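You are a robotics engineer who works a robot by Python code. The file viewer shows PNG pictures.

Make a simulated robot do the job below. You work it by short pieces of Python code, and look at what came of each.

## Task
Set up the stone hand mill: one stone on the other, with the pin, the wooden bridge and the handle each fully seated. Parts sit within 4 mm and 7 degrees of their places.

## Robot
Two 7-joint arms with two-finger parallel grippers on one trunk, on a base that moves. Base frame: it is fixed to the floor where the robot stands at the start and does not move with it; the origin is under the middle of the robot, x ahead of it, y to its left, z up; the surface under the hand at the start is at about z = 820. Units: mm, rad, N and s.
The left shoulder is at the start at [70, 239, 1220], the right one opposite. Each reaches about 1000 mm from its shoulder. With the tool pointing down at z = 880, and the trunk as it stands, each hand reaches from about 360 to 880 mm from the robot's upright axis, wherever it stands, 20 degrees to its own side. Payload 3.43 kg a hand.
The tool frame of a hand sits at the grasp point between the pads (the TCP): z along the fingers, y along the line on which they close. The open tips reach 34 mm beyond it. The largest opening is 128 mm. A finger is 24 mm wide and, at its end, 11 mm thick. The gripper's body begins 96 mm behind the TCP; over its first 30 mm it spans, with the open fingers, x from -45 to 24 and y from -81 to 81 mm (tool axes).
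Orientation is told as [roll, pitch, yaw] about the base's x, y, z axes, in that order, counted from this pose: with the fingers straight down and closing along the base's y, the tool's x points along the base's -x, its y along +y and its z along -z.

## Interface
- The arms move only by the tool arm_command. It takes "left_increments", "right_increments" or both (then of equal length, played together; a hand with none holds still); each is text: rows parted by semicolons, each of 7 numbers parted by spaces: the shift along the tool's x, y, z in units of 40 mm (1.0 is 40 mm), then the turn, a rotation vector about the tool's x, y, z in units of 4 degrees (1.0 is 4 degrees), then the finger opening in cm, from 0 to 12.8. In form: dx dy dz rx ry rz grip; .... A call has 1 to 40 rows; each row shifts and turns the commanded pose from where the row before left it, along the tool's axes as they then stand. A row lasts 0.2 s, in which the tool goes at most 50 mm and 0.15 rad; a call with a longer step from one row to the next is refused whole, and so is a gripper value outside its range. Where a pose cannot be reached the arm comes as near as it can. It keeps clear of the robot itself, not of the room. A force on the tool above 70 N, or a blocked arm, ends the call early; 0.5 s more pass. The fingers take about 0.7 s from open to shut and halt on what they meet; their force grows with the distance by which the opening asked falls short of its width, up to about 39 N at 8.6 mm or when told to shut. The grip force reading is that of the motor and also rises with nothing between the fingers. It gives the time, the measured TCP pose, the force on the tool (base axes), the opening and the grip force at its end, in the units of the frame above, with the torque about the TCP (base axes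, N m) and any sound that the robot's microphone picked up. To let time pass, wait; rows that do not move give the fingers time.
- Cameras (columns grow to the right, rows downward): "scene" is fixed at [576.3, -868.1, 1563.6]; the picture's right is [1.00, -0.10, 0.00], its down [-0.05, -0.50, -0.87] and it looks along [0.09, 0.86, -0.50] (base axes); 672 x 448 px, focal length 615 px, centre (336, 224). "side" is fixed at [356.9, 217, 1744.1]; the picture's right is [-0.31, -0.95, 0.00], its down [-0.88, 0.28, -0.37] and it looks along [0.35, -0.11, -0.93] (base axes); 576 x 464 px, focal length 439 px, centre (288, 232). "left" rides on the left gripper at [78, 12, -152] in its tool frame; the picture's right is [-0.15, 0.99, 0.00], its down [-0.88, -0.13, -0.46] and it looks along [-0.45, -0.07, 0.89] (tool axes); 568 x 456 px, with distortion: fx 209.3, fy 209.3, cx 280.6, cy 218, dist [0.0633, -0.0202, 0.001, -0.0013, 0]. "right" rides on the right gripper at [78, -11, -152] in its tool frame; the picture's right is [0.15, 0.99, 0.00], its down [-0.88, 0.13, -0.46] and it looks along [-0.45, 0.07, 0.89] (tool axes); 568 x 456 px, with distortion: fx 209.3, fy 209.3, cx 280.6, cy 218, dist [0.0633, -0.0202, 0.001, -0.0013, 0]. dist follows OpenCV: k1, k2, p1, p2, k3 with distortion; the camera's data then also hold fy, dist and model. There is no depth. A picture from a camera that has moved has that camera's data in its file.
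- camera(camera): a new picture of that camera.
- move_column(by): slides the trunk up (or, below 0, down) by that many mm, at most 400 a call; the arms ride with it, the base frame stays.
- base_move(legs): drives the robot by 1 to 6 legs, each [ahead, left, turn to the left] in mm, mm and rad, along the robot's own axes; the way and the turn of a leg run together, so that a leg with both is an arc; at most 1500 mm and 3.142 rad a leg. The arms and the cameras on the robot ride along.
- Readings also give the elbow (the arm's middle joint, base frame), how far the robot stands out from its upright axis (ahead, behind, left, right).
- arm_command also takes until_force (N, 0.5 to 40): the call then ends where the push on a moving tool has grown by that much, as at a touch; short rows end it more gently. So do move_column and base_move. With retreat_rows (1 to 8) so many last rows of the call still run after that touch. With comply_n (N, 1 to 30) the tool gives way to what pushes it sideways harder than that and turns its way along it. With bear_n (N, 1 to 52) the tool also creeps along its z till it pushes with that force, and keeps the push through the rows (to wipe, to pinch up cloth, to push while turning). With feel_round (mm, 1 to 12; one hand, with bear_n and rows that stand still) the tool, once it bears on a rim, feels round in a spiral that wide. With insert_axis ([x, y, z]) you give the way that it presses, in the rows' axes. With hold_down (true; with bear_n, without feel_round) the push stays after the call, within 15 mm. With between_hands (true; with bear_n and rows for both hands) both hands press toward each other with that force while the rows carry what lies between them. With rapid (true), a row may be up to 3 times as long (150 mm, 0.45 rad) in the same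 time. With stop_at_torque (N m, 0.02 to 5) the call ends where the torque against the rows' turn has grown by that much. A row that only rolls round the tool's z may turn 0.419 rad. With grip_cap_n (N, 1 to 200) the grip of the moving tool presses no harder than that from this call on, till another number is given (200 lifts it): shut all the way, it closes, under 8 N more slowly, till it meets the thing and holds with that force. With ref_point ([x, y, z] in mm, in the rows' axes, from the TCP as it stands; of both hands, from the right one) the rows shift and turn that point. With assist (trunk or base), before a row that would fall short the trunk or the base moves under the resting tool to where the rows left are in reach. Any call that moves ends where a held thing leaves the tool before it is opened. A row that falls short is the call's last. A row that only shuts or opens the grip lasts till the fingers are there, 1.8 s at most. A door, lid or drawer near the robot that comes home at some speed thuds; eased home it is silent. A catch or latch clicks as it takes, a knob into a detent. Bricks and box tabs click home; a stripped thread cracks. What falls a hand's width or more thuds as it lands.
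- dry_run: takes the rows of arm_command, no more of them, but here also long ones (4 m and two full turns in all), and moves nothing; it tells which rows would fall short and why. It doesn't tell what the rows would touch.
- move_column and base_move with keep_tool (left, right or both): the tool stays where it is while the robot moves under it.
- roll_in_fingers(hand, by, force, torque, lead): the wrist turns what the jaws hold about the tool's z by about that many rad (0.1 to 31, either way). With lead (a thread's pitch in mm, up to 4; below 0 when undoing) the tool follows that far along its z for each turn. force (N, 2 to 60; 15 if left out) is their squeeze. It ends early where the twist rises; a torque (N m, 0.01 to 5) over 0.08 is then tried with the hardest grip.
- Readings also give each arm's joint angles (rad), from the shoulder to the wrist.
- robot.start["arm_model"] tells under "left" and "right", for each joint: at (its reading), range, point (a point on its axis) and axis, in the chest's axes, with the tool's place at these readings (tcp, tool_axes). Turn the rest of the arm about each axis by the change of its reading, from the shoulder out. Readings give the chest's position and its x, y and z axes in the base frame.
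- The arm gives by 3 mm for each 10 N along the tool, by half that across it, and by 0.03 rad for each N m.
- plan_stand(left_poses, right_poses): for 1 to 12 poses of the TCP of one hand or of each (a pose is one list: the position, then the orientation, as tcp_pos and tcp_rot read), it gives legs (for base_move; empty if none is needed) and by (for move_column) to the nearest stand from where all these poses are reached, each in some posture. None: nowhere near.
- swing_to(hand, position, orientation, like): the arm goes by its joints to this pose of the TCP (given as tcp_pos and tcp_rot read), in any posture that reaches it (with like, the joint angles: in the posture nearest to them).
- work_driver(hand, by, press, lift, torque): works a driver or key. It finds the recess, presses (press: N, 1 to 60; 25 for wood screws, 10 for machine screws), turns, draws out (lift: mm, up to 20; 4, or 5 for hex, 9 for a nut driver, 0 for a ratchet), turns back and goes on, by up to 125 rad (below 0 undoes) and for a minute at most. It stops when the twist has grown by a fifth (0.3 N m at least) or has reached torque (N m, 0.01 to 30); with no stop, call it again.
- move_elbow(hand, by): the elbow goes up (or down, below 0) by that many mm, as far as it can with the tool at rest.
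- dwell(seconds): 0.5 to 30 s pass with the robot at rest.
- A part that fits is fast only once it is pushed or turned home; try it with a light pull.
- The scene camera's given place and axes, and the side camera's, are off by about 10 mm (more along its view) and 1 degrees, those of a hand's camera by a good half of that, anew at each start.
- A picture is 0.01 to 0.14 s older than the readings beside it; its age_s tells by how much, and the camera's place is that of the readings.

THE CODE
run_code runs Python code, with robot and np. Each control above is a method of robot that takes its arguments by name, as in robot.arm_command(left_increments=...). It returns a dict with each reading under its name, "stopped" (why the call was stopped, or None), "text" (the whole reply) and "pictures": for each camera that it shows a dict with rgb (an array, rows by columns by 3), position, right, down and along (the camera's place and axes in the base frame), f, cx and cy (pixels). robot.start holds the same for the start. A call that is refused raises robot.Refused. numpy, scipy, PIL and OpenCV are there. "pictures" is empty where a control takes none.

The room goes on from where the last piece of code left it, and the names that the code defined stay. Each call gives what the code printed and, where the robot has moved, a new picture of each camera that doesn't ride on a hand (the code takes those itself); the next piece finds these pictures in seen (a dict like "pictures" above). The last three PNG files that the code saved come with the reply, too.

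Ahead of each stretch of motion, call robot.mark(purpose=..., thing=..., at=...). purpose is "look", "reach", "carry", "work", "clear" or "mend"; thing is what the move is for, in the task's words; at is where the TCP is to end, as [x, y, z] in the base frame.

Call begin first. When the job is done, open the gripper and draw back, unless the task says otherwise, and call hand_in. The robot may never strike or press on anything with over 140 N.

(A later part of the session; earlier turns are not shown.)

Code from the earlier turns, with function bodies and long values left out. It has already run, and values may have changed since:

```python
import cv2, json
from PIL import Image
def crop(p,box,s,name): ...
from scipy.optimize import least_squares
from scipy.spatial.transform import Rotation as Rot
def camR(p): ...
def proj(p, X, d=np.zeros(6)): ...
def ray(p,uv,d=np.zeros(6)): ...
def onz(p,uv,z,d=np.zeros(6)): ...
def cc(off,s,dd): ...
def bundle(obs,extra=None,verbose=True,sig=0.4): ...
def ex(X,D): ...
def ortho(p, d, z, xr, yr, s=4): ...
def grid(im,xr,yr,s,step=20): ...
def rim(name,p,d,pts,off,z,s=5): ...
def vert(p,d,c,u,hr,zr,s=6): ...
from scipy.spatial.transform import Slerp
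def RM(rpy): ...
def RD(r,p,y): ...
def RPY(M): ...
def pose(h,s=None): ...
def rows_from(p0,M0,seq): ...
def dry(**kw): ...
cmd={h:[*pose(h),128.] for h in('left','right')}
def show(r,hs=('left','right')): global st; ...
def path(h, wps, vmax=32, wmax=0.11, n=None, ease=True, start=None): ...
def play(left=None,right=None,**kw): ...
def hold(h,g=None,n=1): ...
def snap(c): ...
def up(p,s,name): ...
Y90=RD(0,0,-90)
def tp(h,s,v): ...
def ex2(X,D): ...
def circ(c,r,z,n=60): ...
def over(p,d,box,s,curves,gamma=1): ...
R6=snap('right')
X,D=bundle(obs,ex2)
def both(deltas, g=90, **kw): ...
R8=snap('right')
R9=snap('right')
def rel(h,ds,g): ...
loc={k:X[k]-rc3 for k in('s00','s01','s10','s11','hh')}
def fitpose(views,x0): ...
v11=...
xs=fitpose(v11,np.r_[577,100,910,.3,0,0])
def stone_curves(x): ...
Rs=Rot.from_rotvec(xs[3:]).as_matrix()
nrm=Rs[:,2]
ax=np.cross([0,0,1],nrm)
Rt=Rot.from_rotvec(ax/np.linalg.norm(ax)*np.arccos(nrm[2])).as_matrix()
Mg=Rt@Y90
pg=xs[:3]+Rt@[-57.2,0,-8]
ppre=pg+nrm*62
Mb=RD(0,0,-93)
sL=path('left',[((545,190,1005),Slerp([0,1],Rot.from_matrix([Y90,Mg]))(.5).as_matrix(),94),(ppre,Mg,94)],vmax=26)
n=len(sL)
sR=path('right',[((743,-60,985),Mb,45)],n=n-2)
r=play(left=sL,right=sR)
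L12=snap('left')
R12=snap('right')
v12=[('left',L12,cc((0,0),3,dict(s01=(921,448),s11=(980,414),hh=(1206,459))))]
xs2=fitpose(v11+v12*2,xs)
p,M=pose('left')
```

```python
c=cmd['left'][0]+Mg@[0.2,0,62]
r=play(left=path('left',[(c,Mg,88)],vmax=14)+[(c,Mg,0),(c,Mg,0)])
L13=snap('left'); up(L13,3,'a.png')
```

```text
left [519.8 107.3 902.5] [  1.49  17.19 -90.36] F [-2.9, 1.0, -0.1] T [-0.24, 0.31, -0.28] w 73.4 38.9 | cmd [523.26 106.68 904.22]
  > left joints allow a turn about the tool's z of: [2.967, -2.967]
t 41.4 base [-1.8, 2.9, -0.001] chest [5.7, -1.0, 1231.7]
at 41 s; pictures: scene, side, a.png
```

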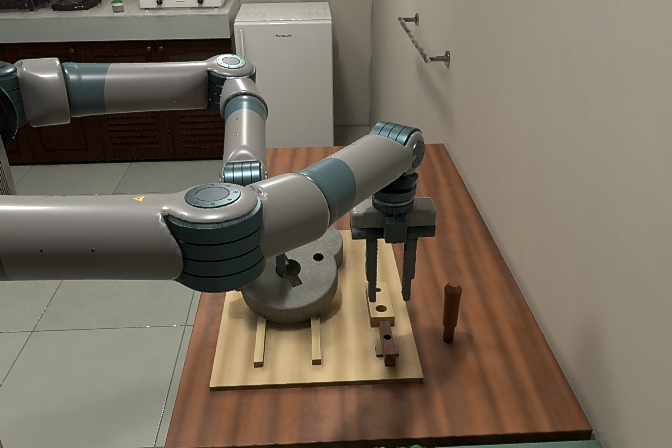

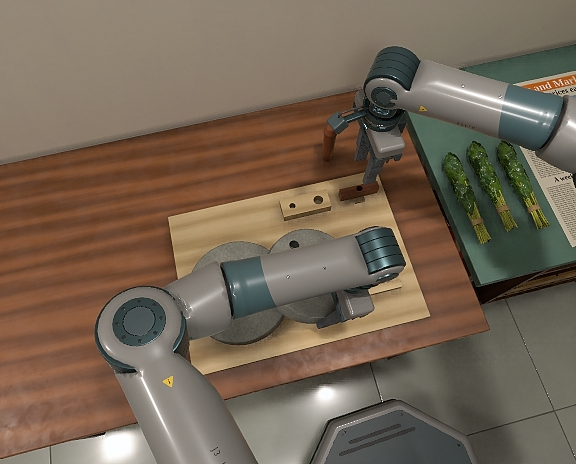

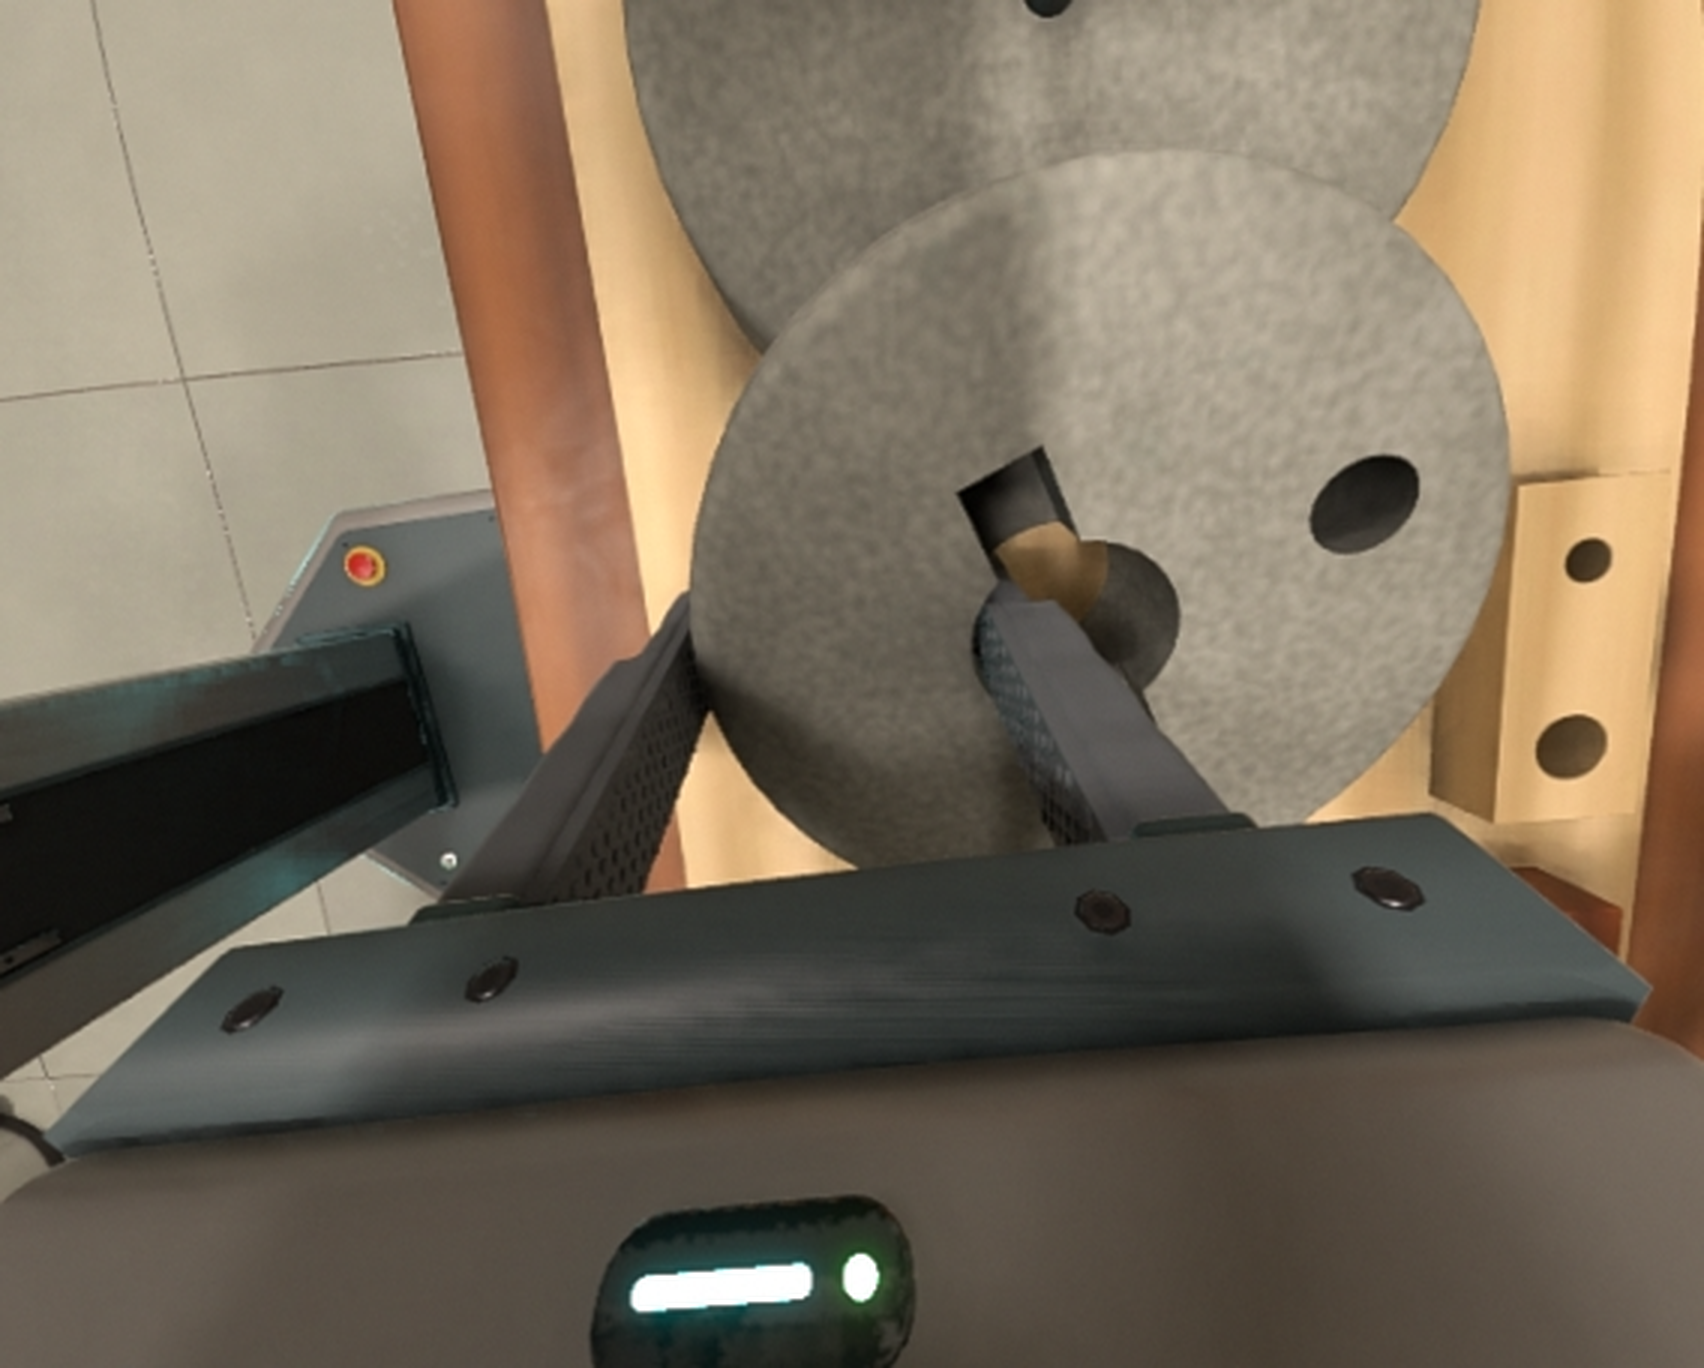

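```python
def Ry(d): return Rot.from_euler('y',d,degrees=True).as_matrix()
c=cmd['left'][0]+[-1,0,22]
r=play(left=path('left',[(c,Ry(-3.5)@Mg,0)],n=8)+[(c,Ry(-3.5)@Mg,0)]*2)
L14=snap('left'); up(L14,3,'a.png')
def blob(p,uv,rad=30,frac=.5):
    g=cv2.GaussianBlur(p['rgb'].astype('f4').mean(2),(0,0),.6); u,v=map(int,uv)
    w=g[max(v-rad,0):v+rad,max(u-rad,0):u+rad]; lo=np.percentile(w,3); hi=np.percentile(w,80)
    m=(w<lo+(hi-lo)*frac).astype('u1'); n,lab,stt,cen=cv2.connectedComponentsWithStats(m); k=1+np.argmax(stt[1:,4])
    return cen[k]+[max(u-rad,0)+.5,max(v-rad,0)+.5],stt[k,4]
print(blob(L13,(455,168),26),blob(L14,(455,168),26))
crop(snap('scene'),(215,210,365,345),8,'b.png')
```

```text
left [519.2 107.4 924.6] [  5.27  17.13 -88.69] F [-0.1, 1.1, -28.5] T [-0.14, 1.67, -0.02] w 74.0 38.7 | cmd [522.26 106.68 926.22]
  > left joints allow a turn about the tool's z of: [2.967, -2.967]
t 44.1 base [-1.8, 2.9, -0.001] chest [9.3, 0.9, 1231.0]
(array([455.01, 167.98]), np.int32(867)) (array([452.36, 167.31]), np.int32(828))
at 44 s; pictures: scene, side, a.png, b.png
```

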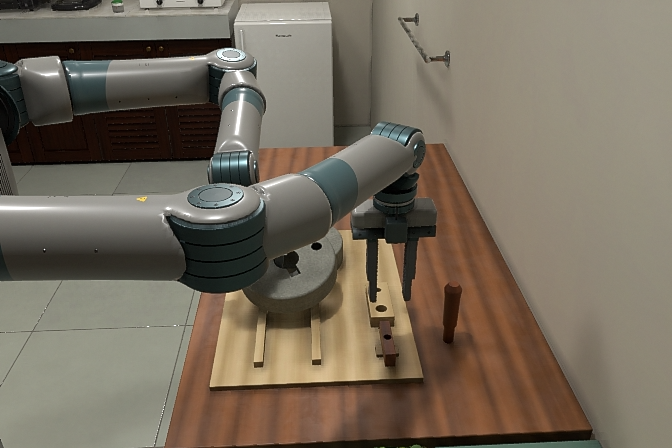

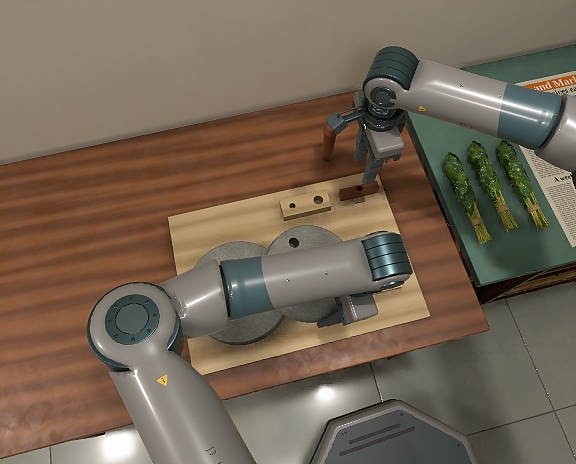

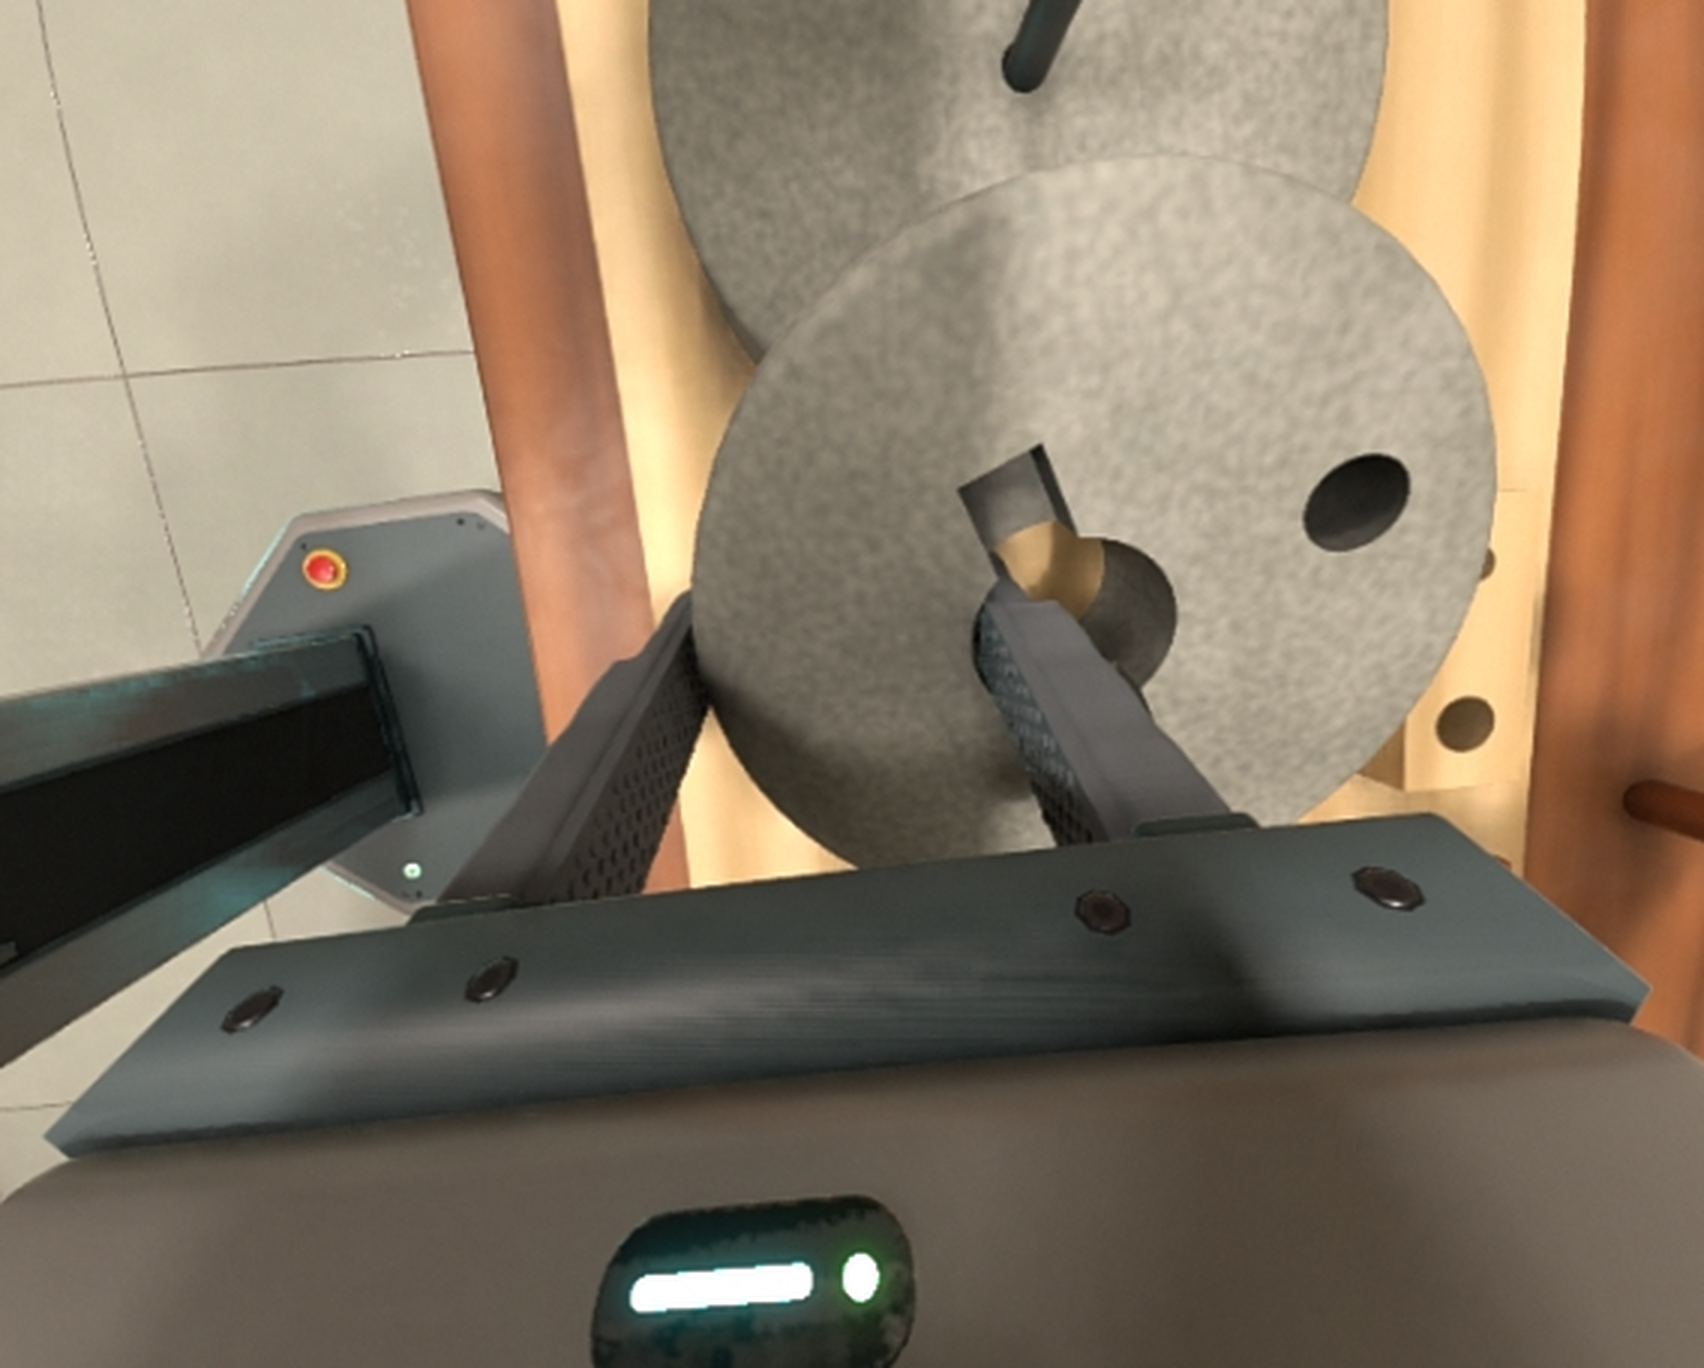

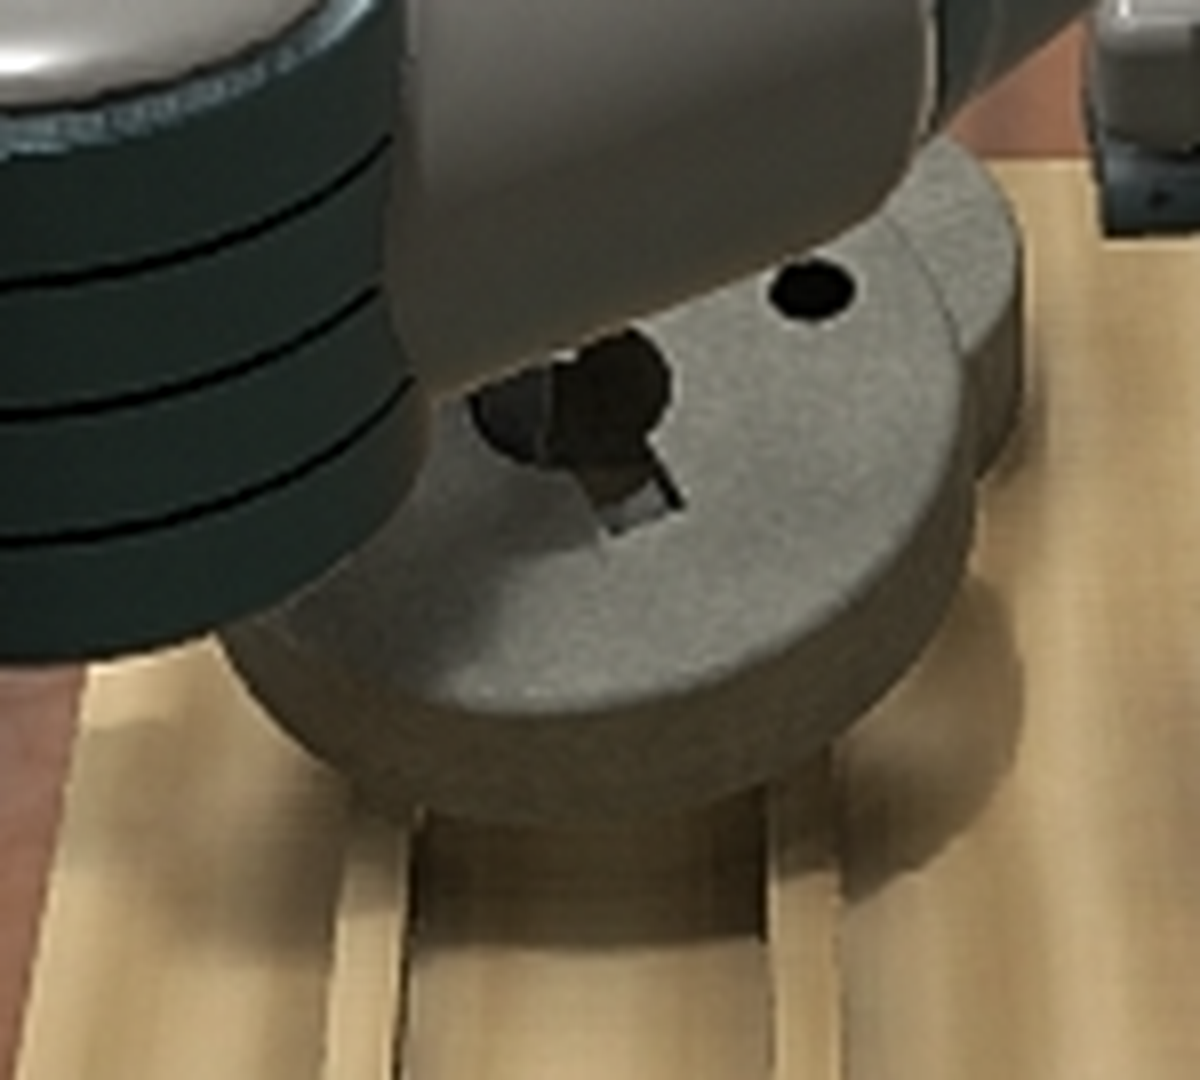

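```python
r=robot.dwell(seconds=2); show(r,('left',))
L15=snap('left'); print(blob(L14,(455,168),26),blob(L15,(455,168),26))
def shift(a,b,box):
    A=a['rgb'][box[1]:box[3],box[0]:box[2]].astype('f4').mean(2); B=b['rgb'][box[1]:box[3],box[0]:box[2]].astype('f4').mean(2)
    W=np.eye(2,3,dtype='f4'); 
    try: cv2.findTransformECC(A,B,W,cv2.MOTION_TRANSLATION,(3,100,1e-6),None,3); return W[:,2]
    except Exception as e: return None
for box in[(425,140,480,195),(310,140,370,180),(250,150,300,220),(360,70,420,130)]: print(shift(L14,L15,box))
```

```text
left [519.2 107.1 924.2] [  5.27  17.13 -88.69] F [-0.1, 0.3, -28.7] T [-0.12, 1.72, 0.0] w 74.1 39.4 | cmd [522.26 106.68 926.22]
t 46.1 base [-1.8, 2.9, -0.001] chest [9.5, 0.9, 1231.0]
(array([452.36, 167.31]), np.int32(828)) (array([451.05, 167.31]), np.int32(812))
[-1.27 -0.07]
[-0.04 -0.47]
[ 0.17 -0.43]
[-0.63  0.2 ]
at 46 s; pictures: scene, side
```

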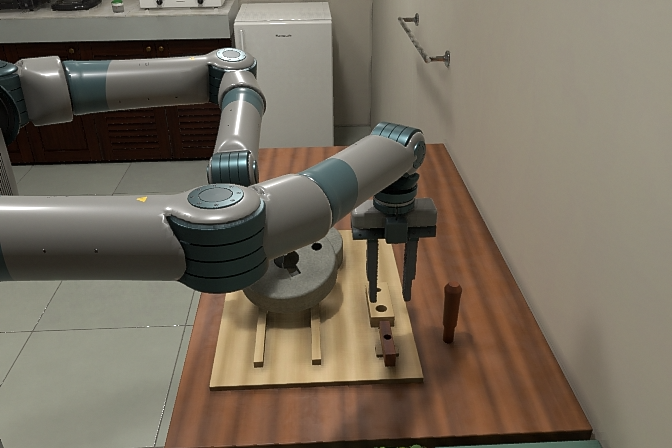

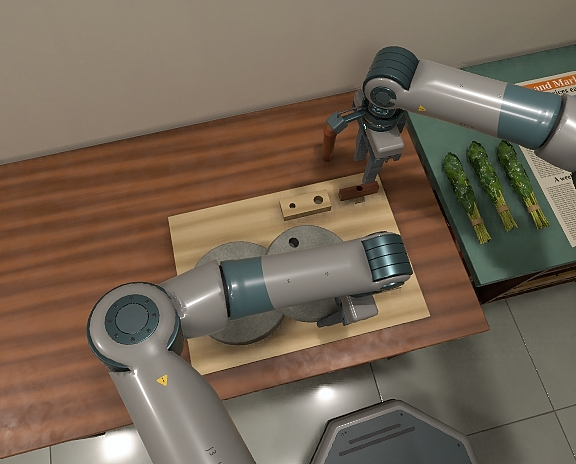

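```python
def toolcam(p,h):
    q,M=pose(h,p['st']); t=dict(p)
    t['position']=M.T@(p['position']-q)
    for k in('right','down','along'): t[k]=M.T@p[k]
    return t
TL=toolcam(L13,'left'); TR=toolcam(R6,'right')
def hp(p):
    g=p['rgb'].astype('f4').mean(2); g=cv2.GaussianBlur(g,(0,0),.7); m=cv2.GaussianBlur(g,(0,0),5)
    return np.clip(128+(g-m)/(m+10)*900,0,255).astype('u1')
def track(a,b,T,d,x0,pts,guess=None):
    # x0: pose (tool frame) of stone top in a; pts: local xy
    Wl=np.c_[pts,np.zeros(len(pts))]
    f=lambda x:proj(T,Rot.from_rotvec(x[3:]).apply(Wl)+x[:3],d)
    u0=f(x0); g=f(guess if guess is not None else x0)
    u1,ok,er=cv2.calcOpticalFlowPyrLK(hp(a),hp(b),(u0-.5).astype('f4'),(g-.5).astype('f4'),winSize=(21,21),maxLevel=1,flags=cv2.OPTFLOW_USE_INITIAL_FLOW,criteria=(3,50,1e-3))
    u1=u1+.5; ok=ok.ravel()>0
    s=least_squares(lambda x:(f(x)-u1)[ok].ravel(),x0,loss='cauchy',f_scale=.2)
    return s.x,np.median(np.abs(s.fun))
# stone pose in the tool frame at L13 from slot corners, hole and rim
x13=np.r_[0,57,-8,0,0,0.]
rimuv=np.array([(691,600),(735,408),(850,253),(1000,176),(1170,148),(1400,225),(1509,450),(1440,680),(1320,815),(780,810)])/3
eyeuv=np.array([(1110,540),(1180,620),(1150,686),(973,640)])/3
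def res(x):
    Rm=Rot.from_rotvec(np.r_[x[3:5],0]).as_matrix(); n=Rm[:,2]; out=[]
    for uv,rad in((rimuv,x[5]),(eyeuv,24.1),(np.array([[455.01,167.98]]),63.7)):
        o,v=ray(TL,uv,D['left']); W=o+v*(((x[:3]-o)@n)/(v@n))[:,None]; out+=list(np.linalg.norm(W-x[:3],axis=1)-rad)
    return out+[(x[5]-90.3)/.5]
s=least_squares(res,np.r_[x13[:5],90]); print(s.x[:3],np.degrees(s.x[3:5]),s.x[5],s.fun.round(1)); x13=np.r_[s.x[:5],0]
pts=np.array([(a,b) for a in range(-60,81,10) for b in range(-80,81,10) if 36<np.hypot(a,b)<80 and not(a<-5 and -35<b<25) and a>-45],float)
L16=snap('left')
prev=L13; x=x13
for nm,b in(('14',L14),('15',L15),('16',L16)):
    x,e=track(prev,b,TL,D['left'],x,pts); prev=b; print(nm,x[:3],np.degrees(x[3:]),e)
x16=x
print(shift(R8,R9,(400,10,460,90)),shift(R8,R9,(160,30,240,120)),shift(R8,R9,(290,130,345,175)))
```

```text
[ 2.88 58.88 -9.49] [ 0.86 -1.23] 90.35603450978178 [-0.3  0.6  2.1  0.3 -0.4 -0.2 -0.2 -1.   0.6 -1.4 -1.5  0.1  1.3 -0.5 -0.3  0.1]
14 [ 2.93 59.16 -7.95] [ 1.71 -2.27  0.35] 0.057932201765396485
15 [ 3.02 59.27 -7.32] [ 2.1  -3.04  0.63] 0.04362774055043417
16 [ 3.02 59.27 -7.32] [ 2.09 -3.05  0.63] 0.01648202454971681
[-0.44  0.63] [-0.27  0.26] [-0.04  0.19]
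at 46 s; pictures: none, as the robot has not moved
```

```python
Rin=Rot.from_rotvec(np.radians([2.8,-3.0,0])).as_matrix()
Ml=Y90@Rin.T; print(np.degrees(RPY(Ml)))
Mc=cmd['left'][1]; sl=Slerp([0,1],Rot.from_matrix([Mc,Ml]))
robot.mark(purpose='carry',thing='upper stone',at=[533,255,921])
s=path('left',[((524,122,972),sl(.5).as_matrix(),0),((528,155,1002),sl(.85).as_matrix(),0),((531,200,1003),Ml,0),((534.5,255.5,1003),Ml,0)],vmax=15)
print(len(s))
r=play(left=s)
L17=snap('left'); up(L17,3,'a.png'); S17=snap('scene'); crop(S17,(215,150,365,300),7,'b.png')
x17,e=track(L16,L17,TL,D['left'],x16,pts); print(x17[:3],np.degrees(x17[3:]),e)
p,M=pose('left'); print('top centre',p+M@x17[:3],'normal',-M@Rot.from_rotvec(x17[3:]).as_matrix()[:,2])
```

```text
[  2.8    3.   -89.93]
15
left [ 533.1  255.7 1001.4] [  2.75   3.15 -89.78] F [-0.3, 0.3, -29.5] T [-0.03, 1.69, -0.01] w 74.4 39.0 | cmd [ 534.5  255.5 1003. ]
  > left joints allow a turn about the tool's z of: [2.618, -3.316]
t 50.3 base [-1.8, 2.9, -0.001] chest [9.9, 2.4, 1241.5]
[ 3.08 59.37 -6.82] [ 2.41 -3.51  0.77] 0.06150650918797851
top centre [ 592.06  258.47 1011.22] normal [-0.01  0.01  1.  ]
at 50 s; pictures: scene, side, a.png, b.png
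```

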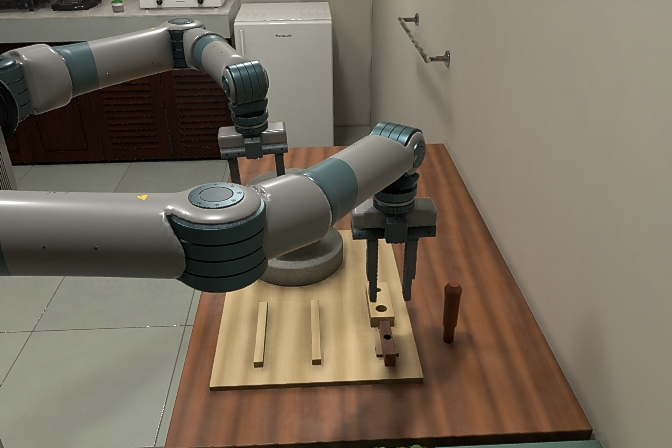

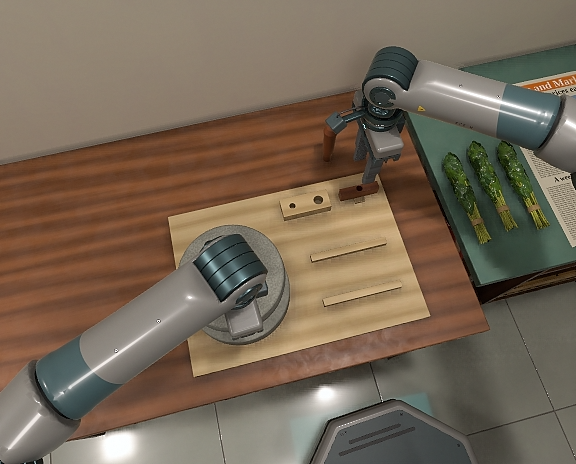

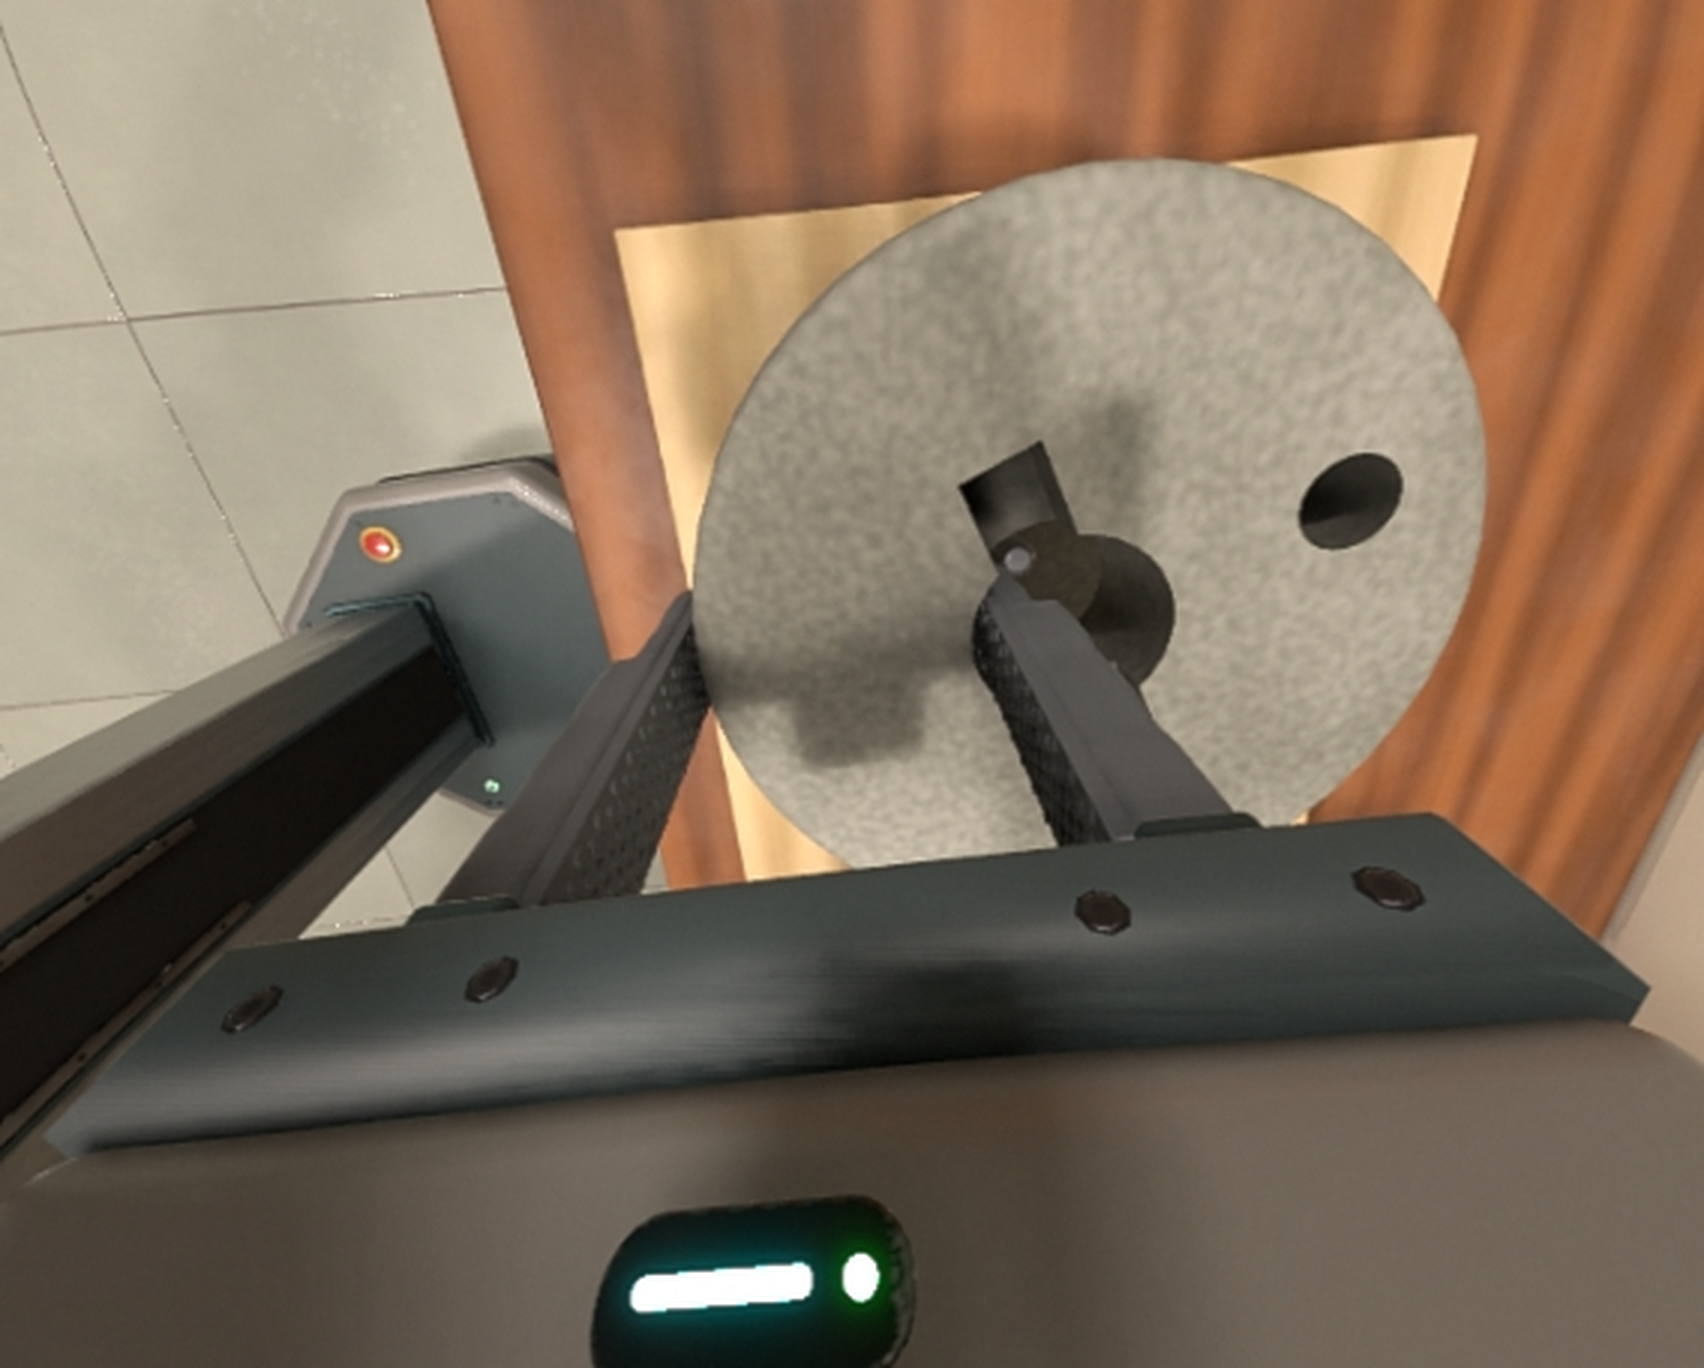

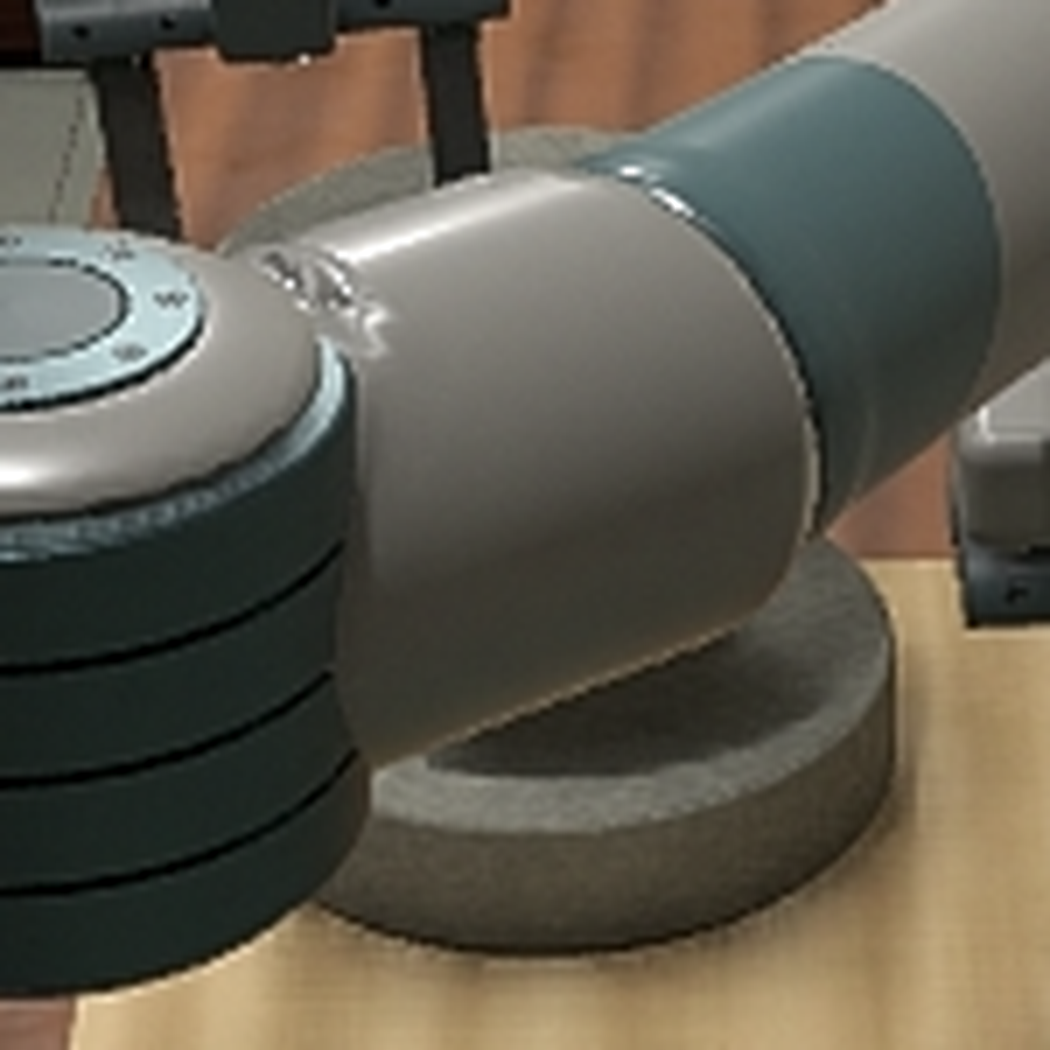

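```python
pt=onz(L17,np.array([1016,559])/3,945.7,D['left'])[0]; print('pin top',pt)
p,M=pose('left')
Rm=M@Rot.from_rotvec(x17[3:]).as_matrix(); ct=p+M@x17[:3]; cb=ct+Rm[:,2]*46; print('top',ct,'bottom',cb)
for v in[(0,37.2+11,34),(0,37.2+11,-10),(0,37.2+16.2,-10),(0,37.2+16.2,-28),(0,-48,34),(12,-48,34),(-12,-48,34)]: print(v,p+M@np.array(v,float))
print(onz(L17,np.array([[614,229],[1478,135]])/3,830.9,D['left']),X['c01'],X['c11'])
Image.fromarray(over(L17,D['left'],(300,135,410,245),12,[circ(ct,24.1,ct[2]),circ(cb,24.1,cb[2]),circ(pt,6,945.7)],.55)).save('a.png')
```

```text
pin top [596.8  255.31 945.7 ]
top [ 592.06  258.47 1011.22] bottom [592.32 258.2  965.22]
(0, 48.2, 34) [582.87 257.63 969.8 ]
(0, 48.2, -10) [ 580.77  255.2  1013.68]
(0, 53.400000000000006, -10) [ 585.96  255.21 1013.93]
(0, 53.400000000000006, -28) [ 585.1   254.22 1031.88]
(0, -48, 34) [486.78 257.52 965.19]
(12, -48, 34) [486.73 269.5  965.85]
(-12, -48, 34) [486.82 245.54 964.53]
[[465.03 387.77 830.9 ]
 [821.91 367.11 830.9 ]] [465.3  388.81 830.81] [821.82 368.88 830.87]
at 50 s; pictures: a.png
```

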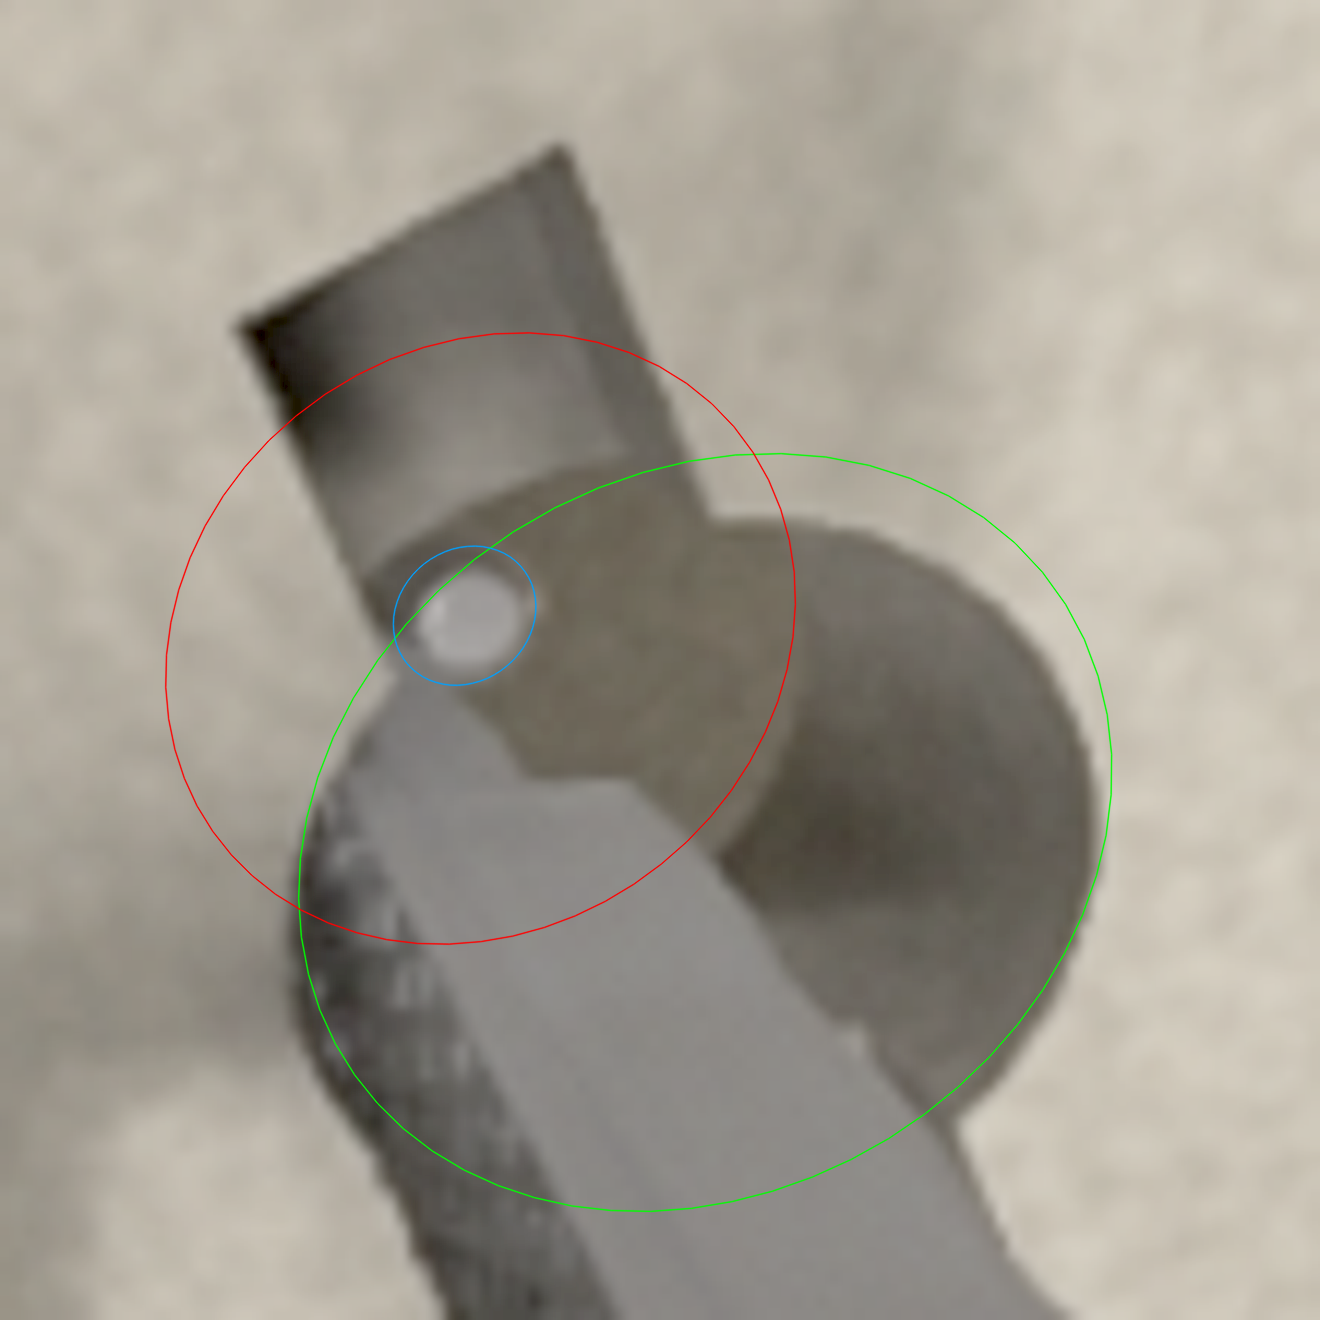

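```python
def fitstone(p,d,x0,eye=None,ptsd=None,rimp=None,level=None,zfix=None):
    def res(x):
        Rm=Rot.from_rotvec(x[3:6]).as_matrix(); n=Rm[:,2]; out=[]
        for uv,rad,dz,w in((eye,24.1,0,1),(rimp,x[6],-1.5,.6)):
            if uv is None: continue
            c=x[:3]+n*dz
            o,v=ray(p,uv,d); W=o+v*(((c-o)@n)/(v@n))[:,None]; out+=list((np.linalg.norm(W-c,axis=1)-rad)*w)
        for k,uv in (ptsd or {}).items(): out+=list(proj(p,Rm@loc[k]+x[:3],d)[0]-uv)
        out.append((x[6]-91.5)/2)
        if level: out+=[n[0]*level,n[1]*level]
        if zfix: out.append((x[2]-zfix)*3)
        return out
    s=least_squares(res,np.r_[x0,91.5]); print('centre',s.x[:3],'rot',np.degrees(s.x[3:6]),'R',s.x[6].round(1),'res',s.fun.round(1)); return s.x[:6]
eye=np.array((300,135))+np.array([(715,520),(800,518),(900,545),(1000,610),(1070,710),(1095,820),(1080,940),(1030,1040),(960,1115),(295,960),(310,830),(350,750)])/12
pd=cc((300,135),12,dict(s01=(235,325),s11=(565,143))); pd['hh']=blob(L17,(450,167),26)[0]
rimp=np.array([(693,600),(735,412),(850,268),(980,194),(1150,158),(1300,194),(1438,302),(1487,480),(1425,685),(1310,815),(780,815)])/3
x=fitstone(L17,D['left'],np.r_[592,257,1011,0,0,0],eye,pd,rimp)
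Image.fromarray(over(L17,D['left'],(220,40,510,300),5,stone_curves(x),.7)).save('a.png')
```

```text
centre [ 591.37  254.82 1010.86] rot [ 0.64 -1.15 -1.83] R 92.1 res [ 0.   0.2  0.  -0.1 -0.1 -0.1  0.1 -0.  -0.4 -0.4 -0.2 -0.3 -0.2  0.6  0.7  0.1  0.  -0.5 -0.  -0.2 -0.2  0.3 -0.3  0.1 -0.2 -0.  -0.1 -0.3 -0.1  0.3]
at 50 s; pictures: a.png
```

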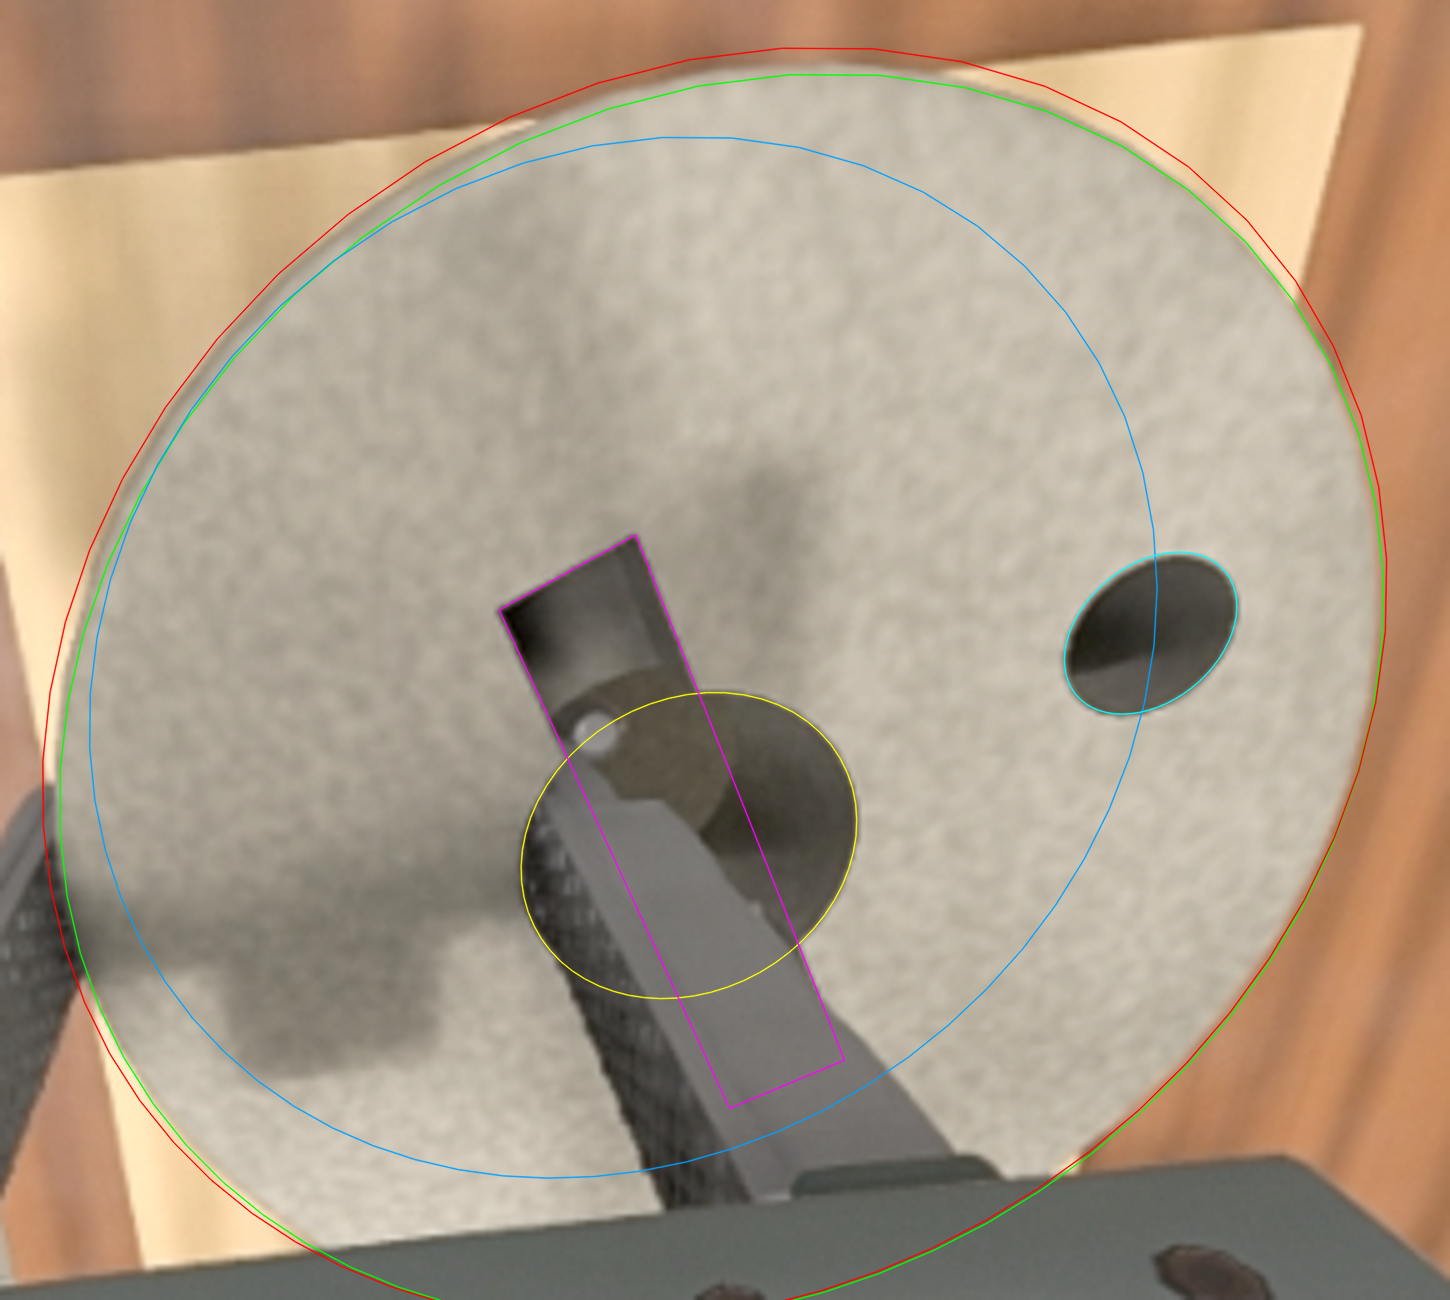

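```python
x17w=x.copy()
Ml2=Rot.from_rotvec(np.radians([-.4,.8,0])).as_matrix()@Ml
c=cmd['left'][0]+[2.0,.6,-75]
r=play(left=path('left',[(c,Ml2,0)],n=12),until_force=7)
L18=snap('left'); up(L18,3,'a.png'); S18=snap('scene'); crop(S18,(215,170,365,300),7,'b.png'); D18=snap('side'); crop(D18,(170,220,310,360),8,'c.png')
```

```text
left [534.5 256.2 926.2] [  2.12   2.46 -90.36] F [0.2, -0.2, -29.5] T [0.01, 1.7, 0.02] w 74.4 38.7 | cmd [536.5 256.1 928. ]
  > left joints allow a turn about the tool's z of: [2.618, -3.316]
t 54.0 base [-1.8, 2.9, -0.001] chest [9.9, 2.6, 1241.5]
at 54 s; pictures: scene, side, a.png, b.png, c.png
```

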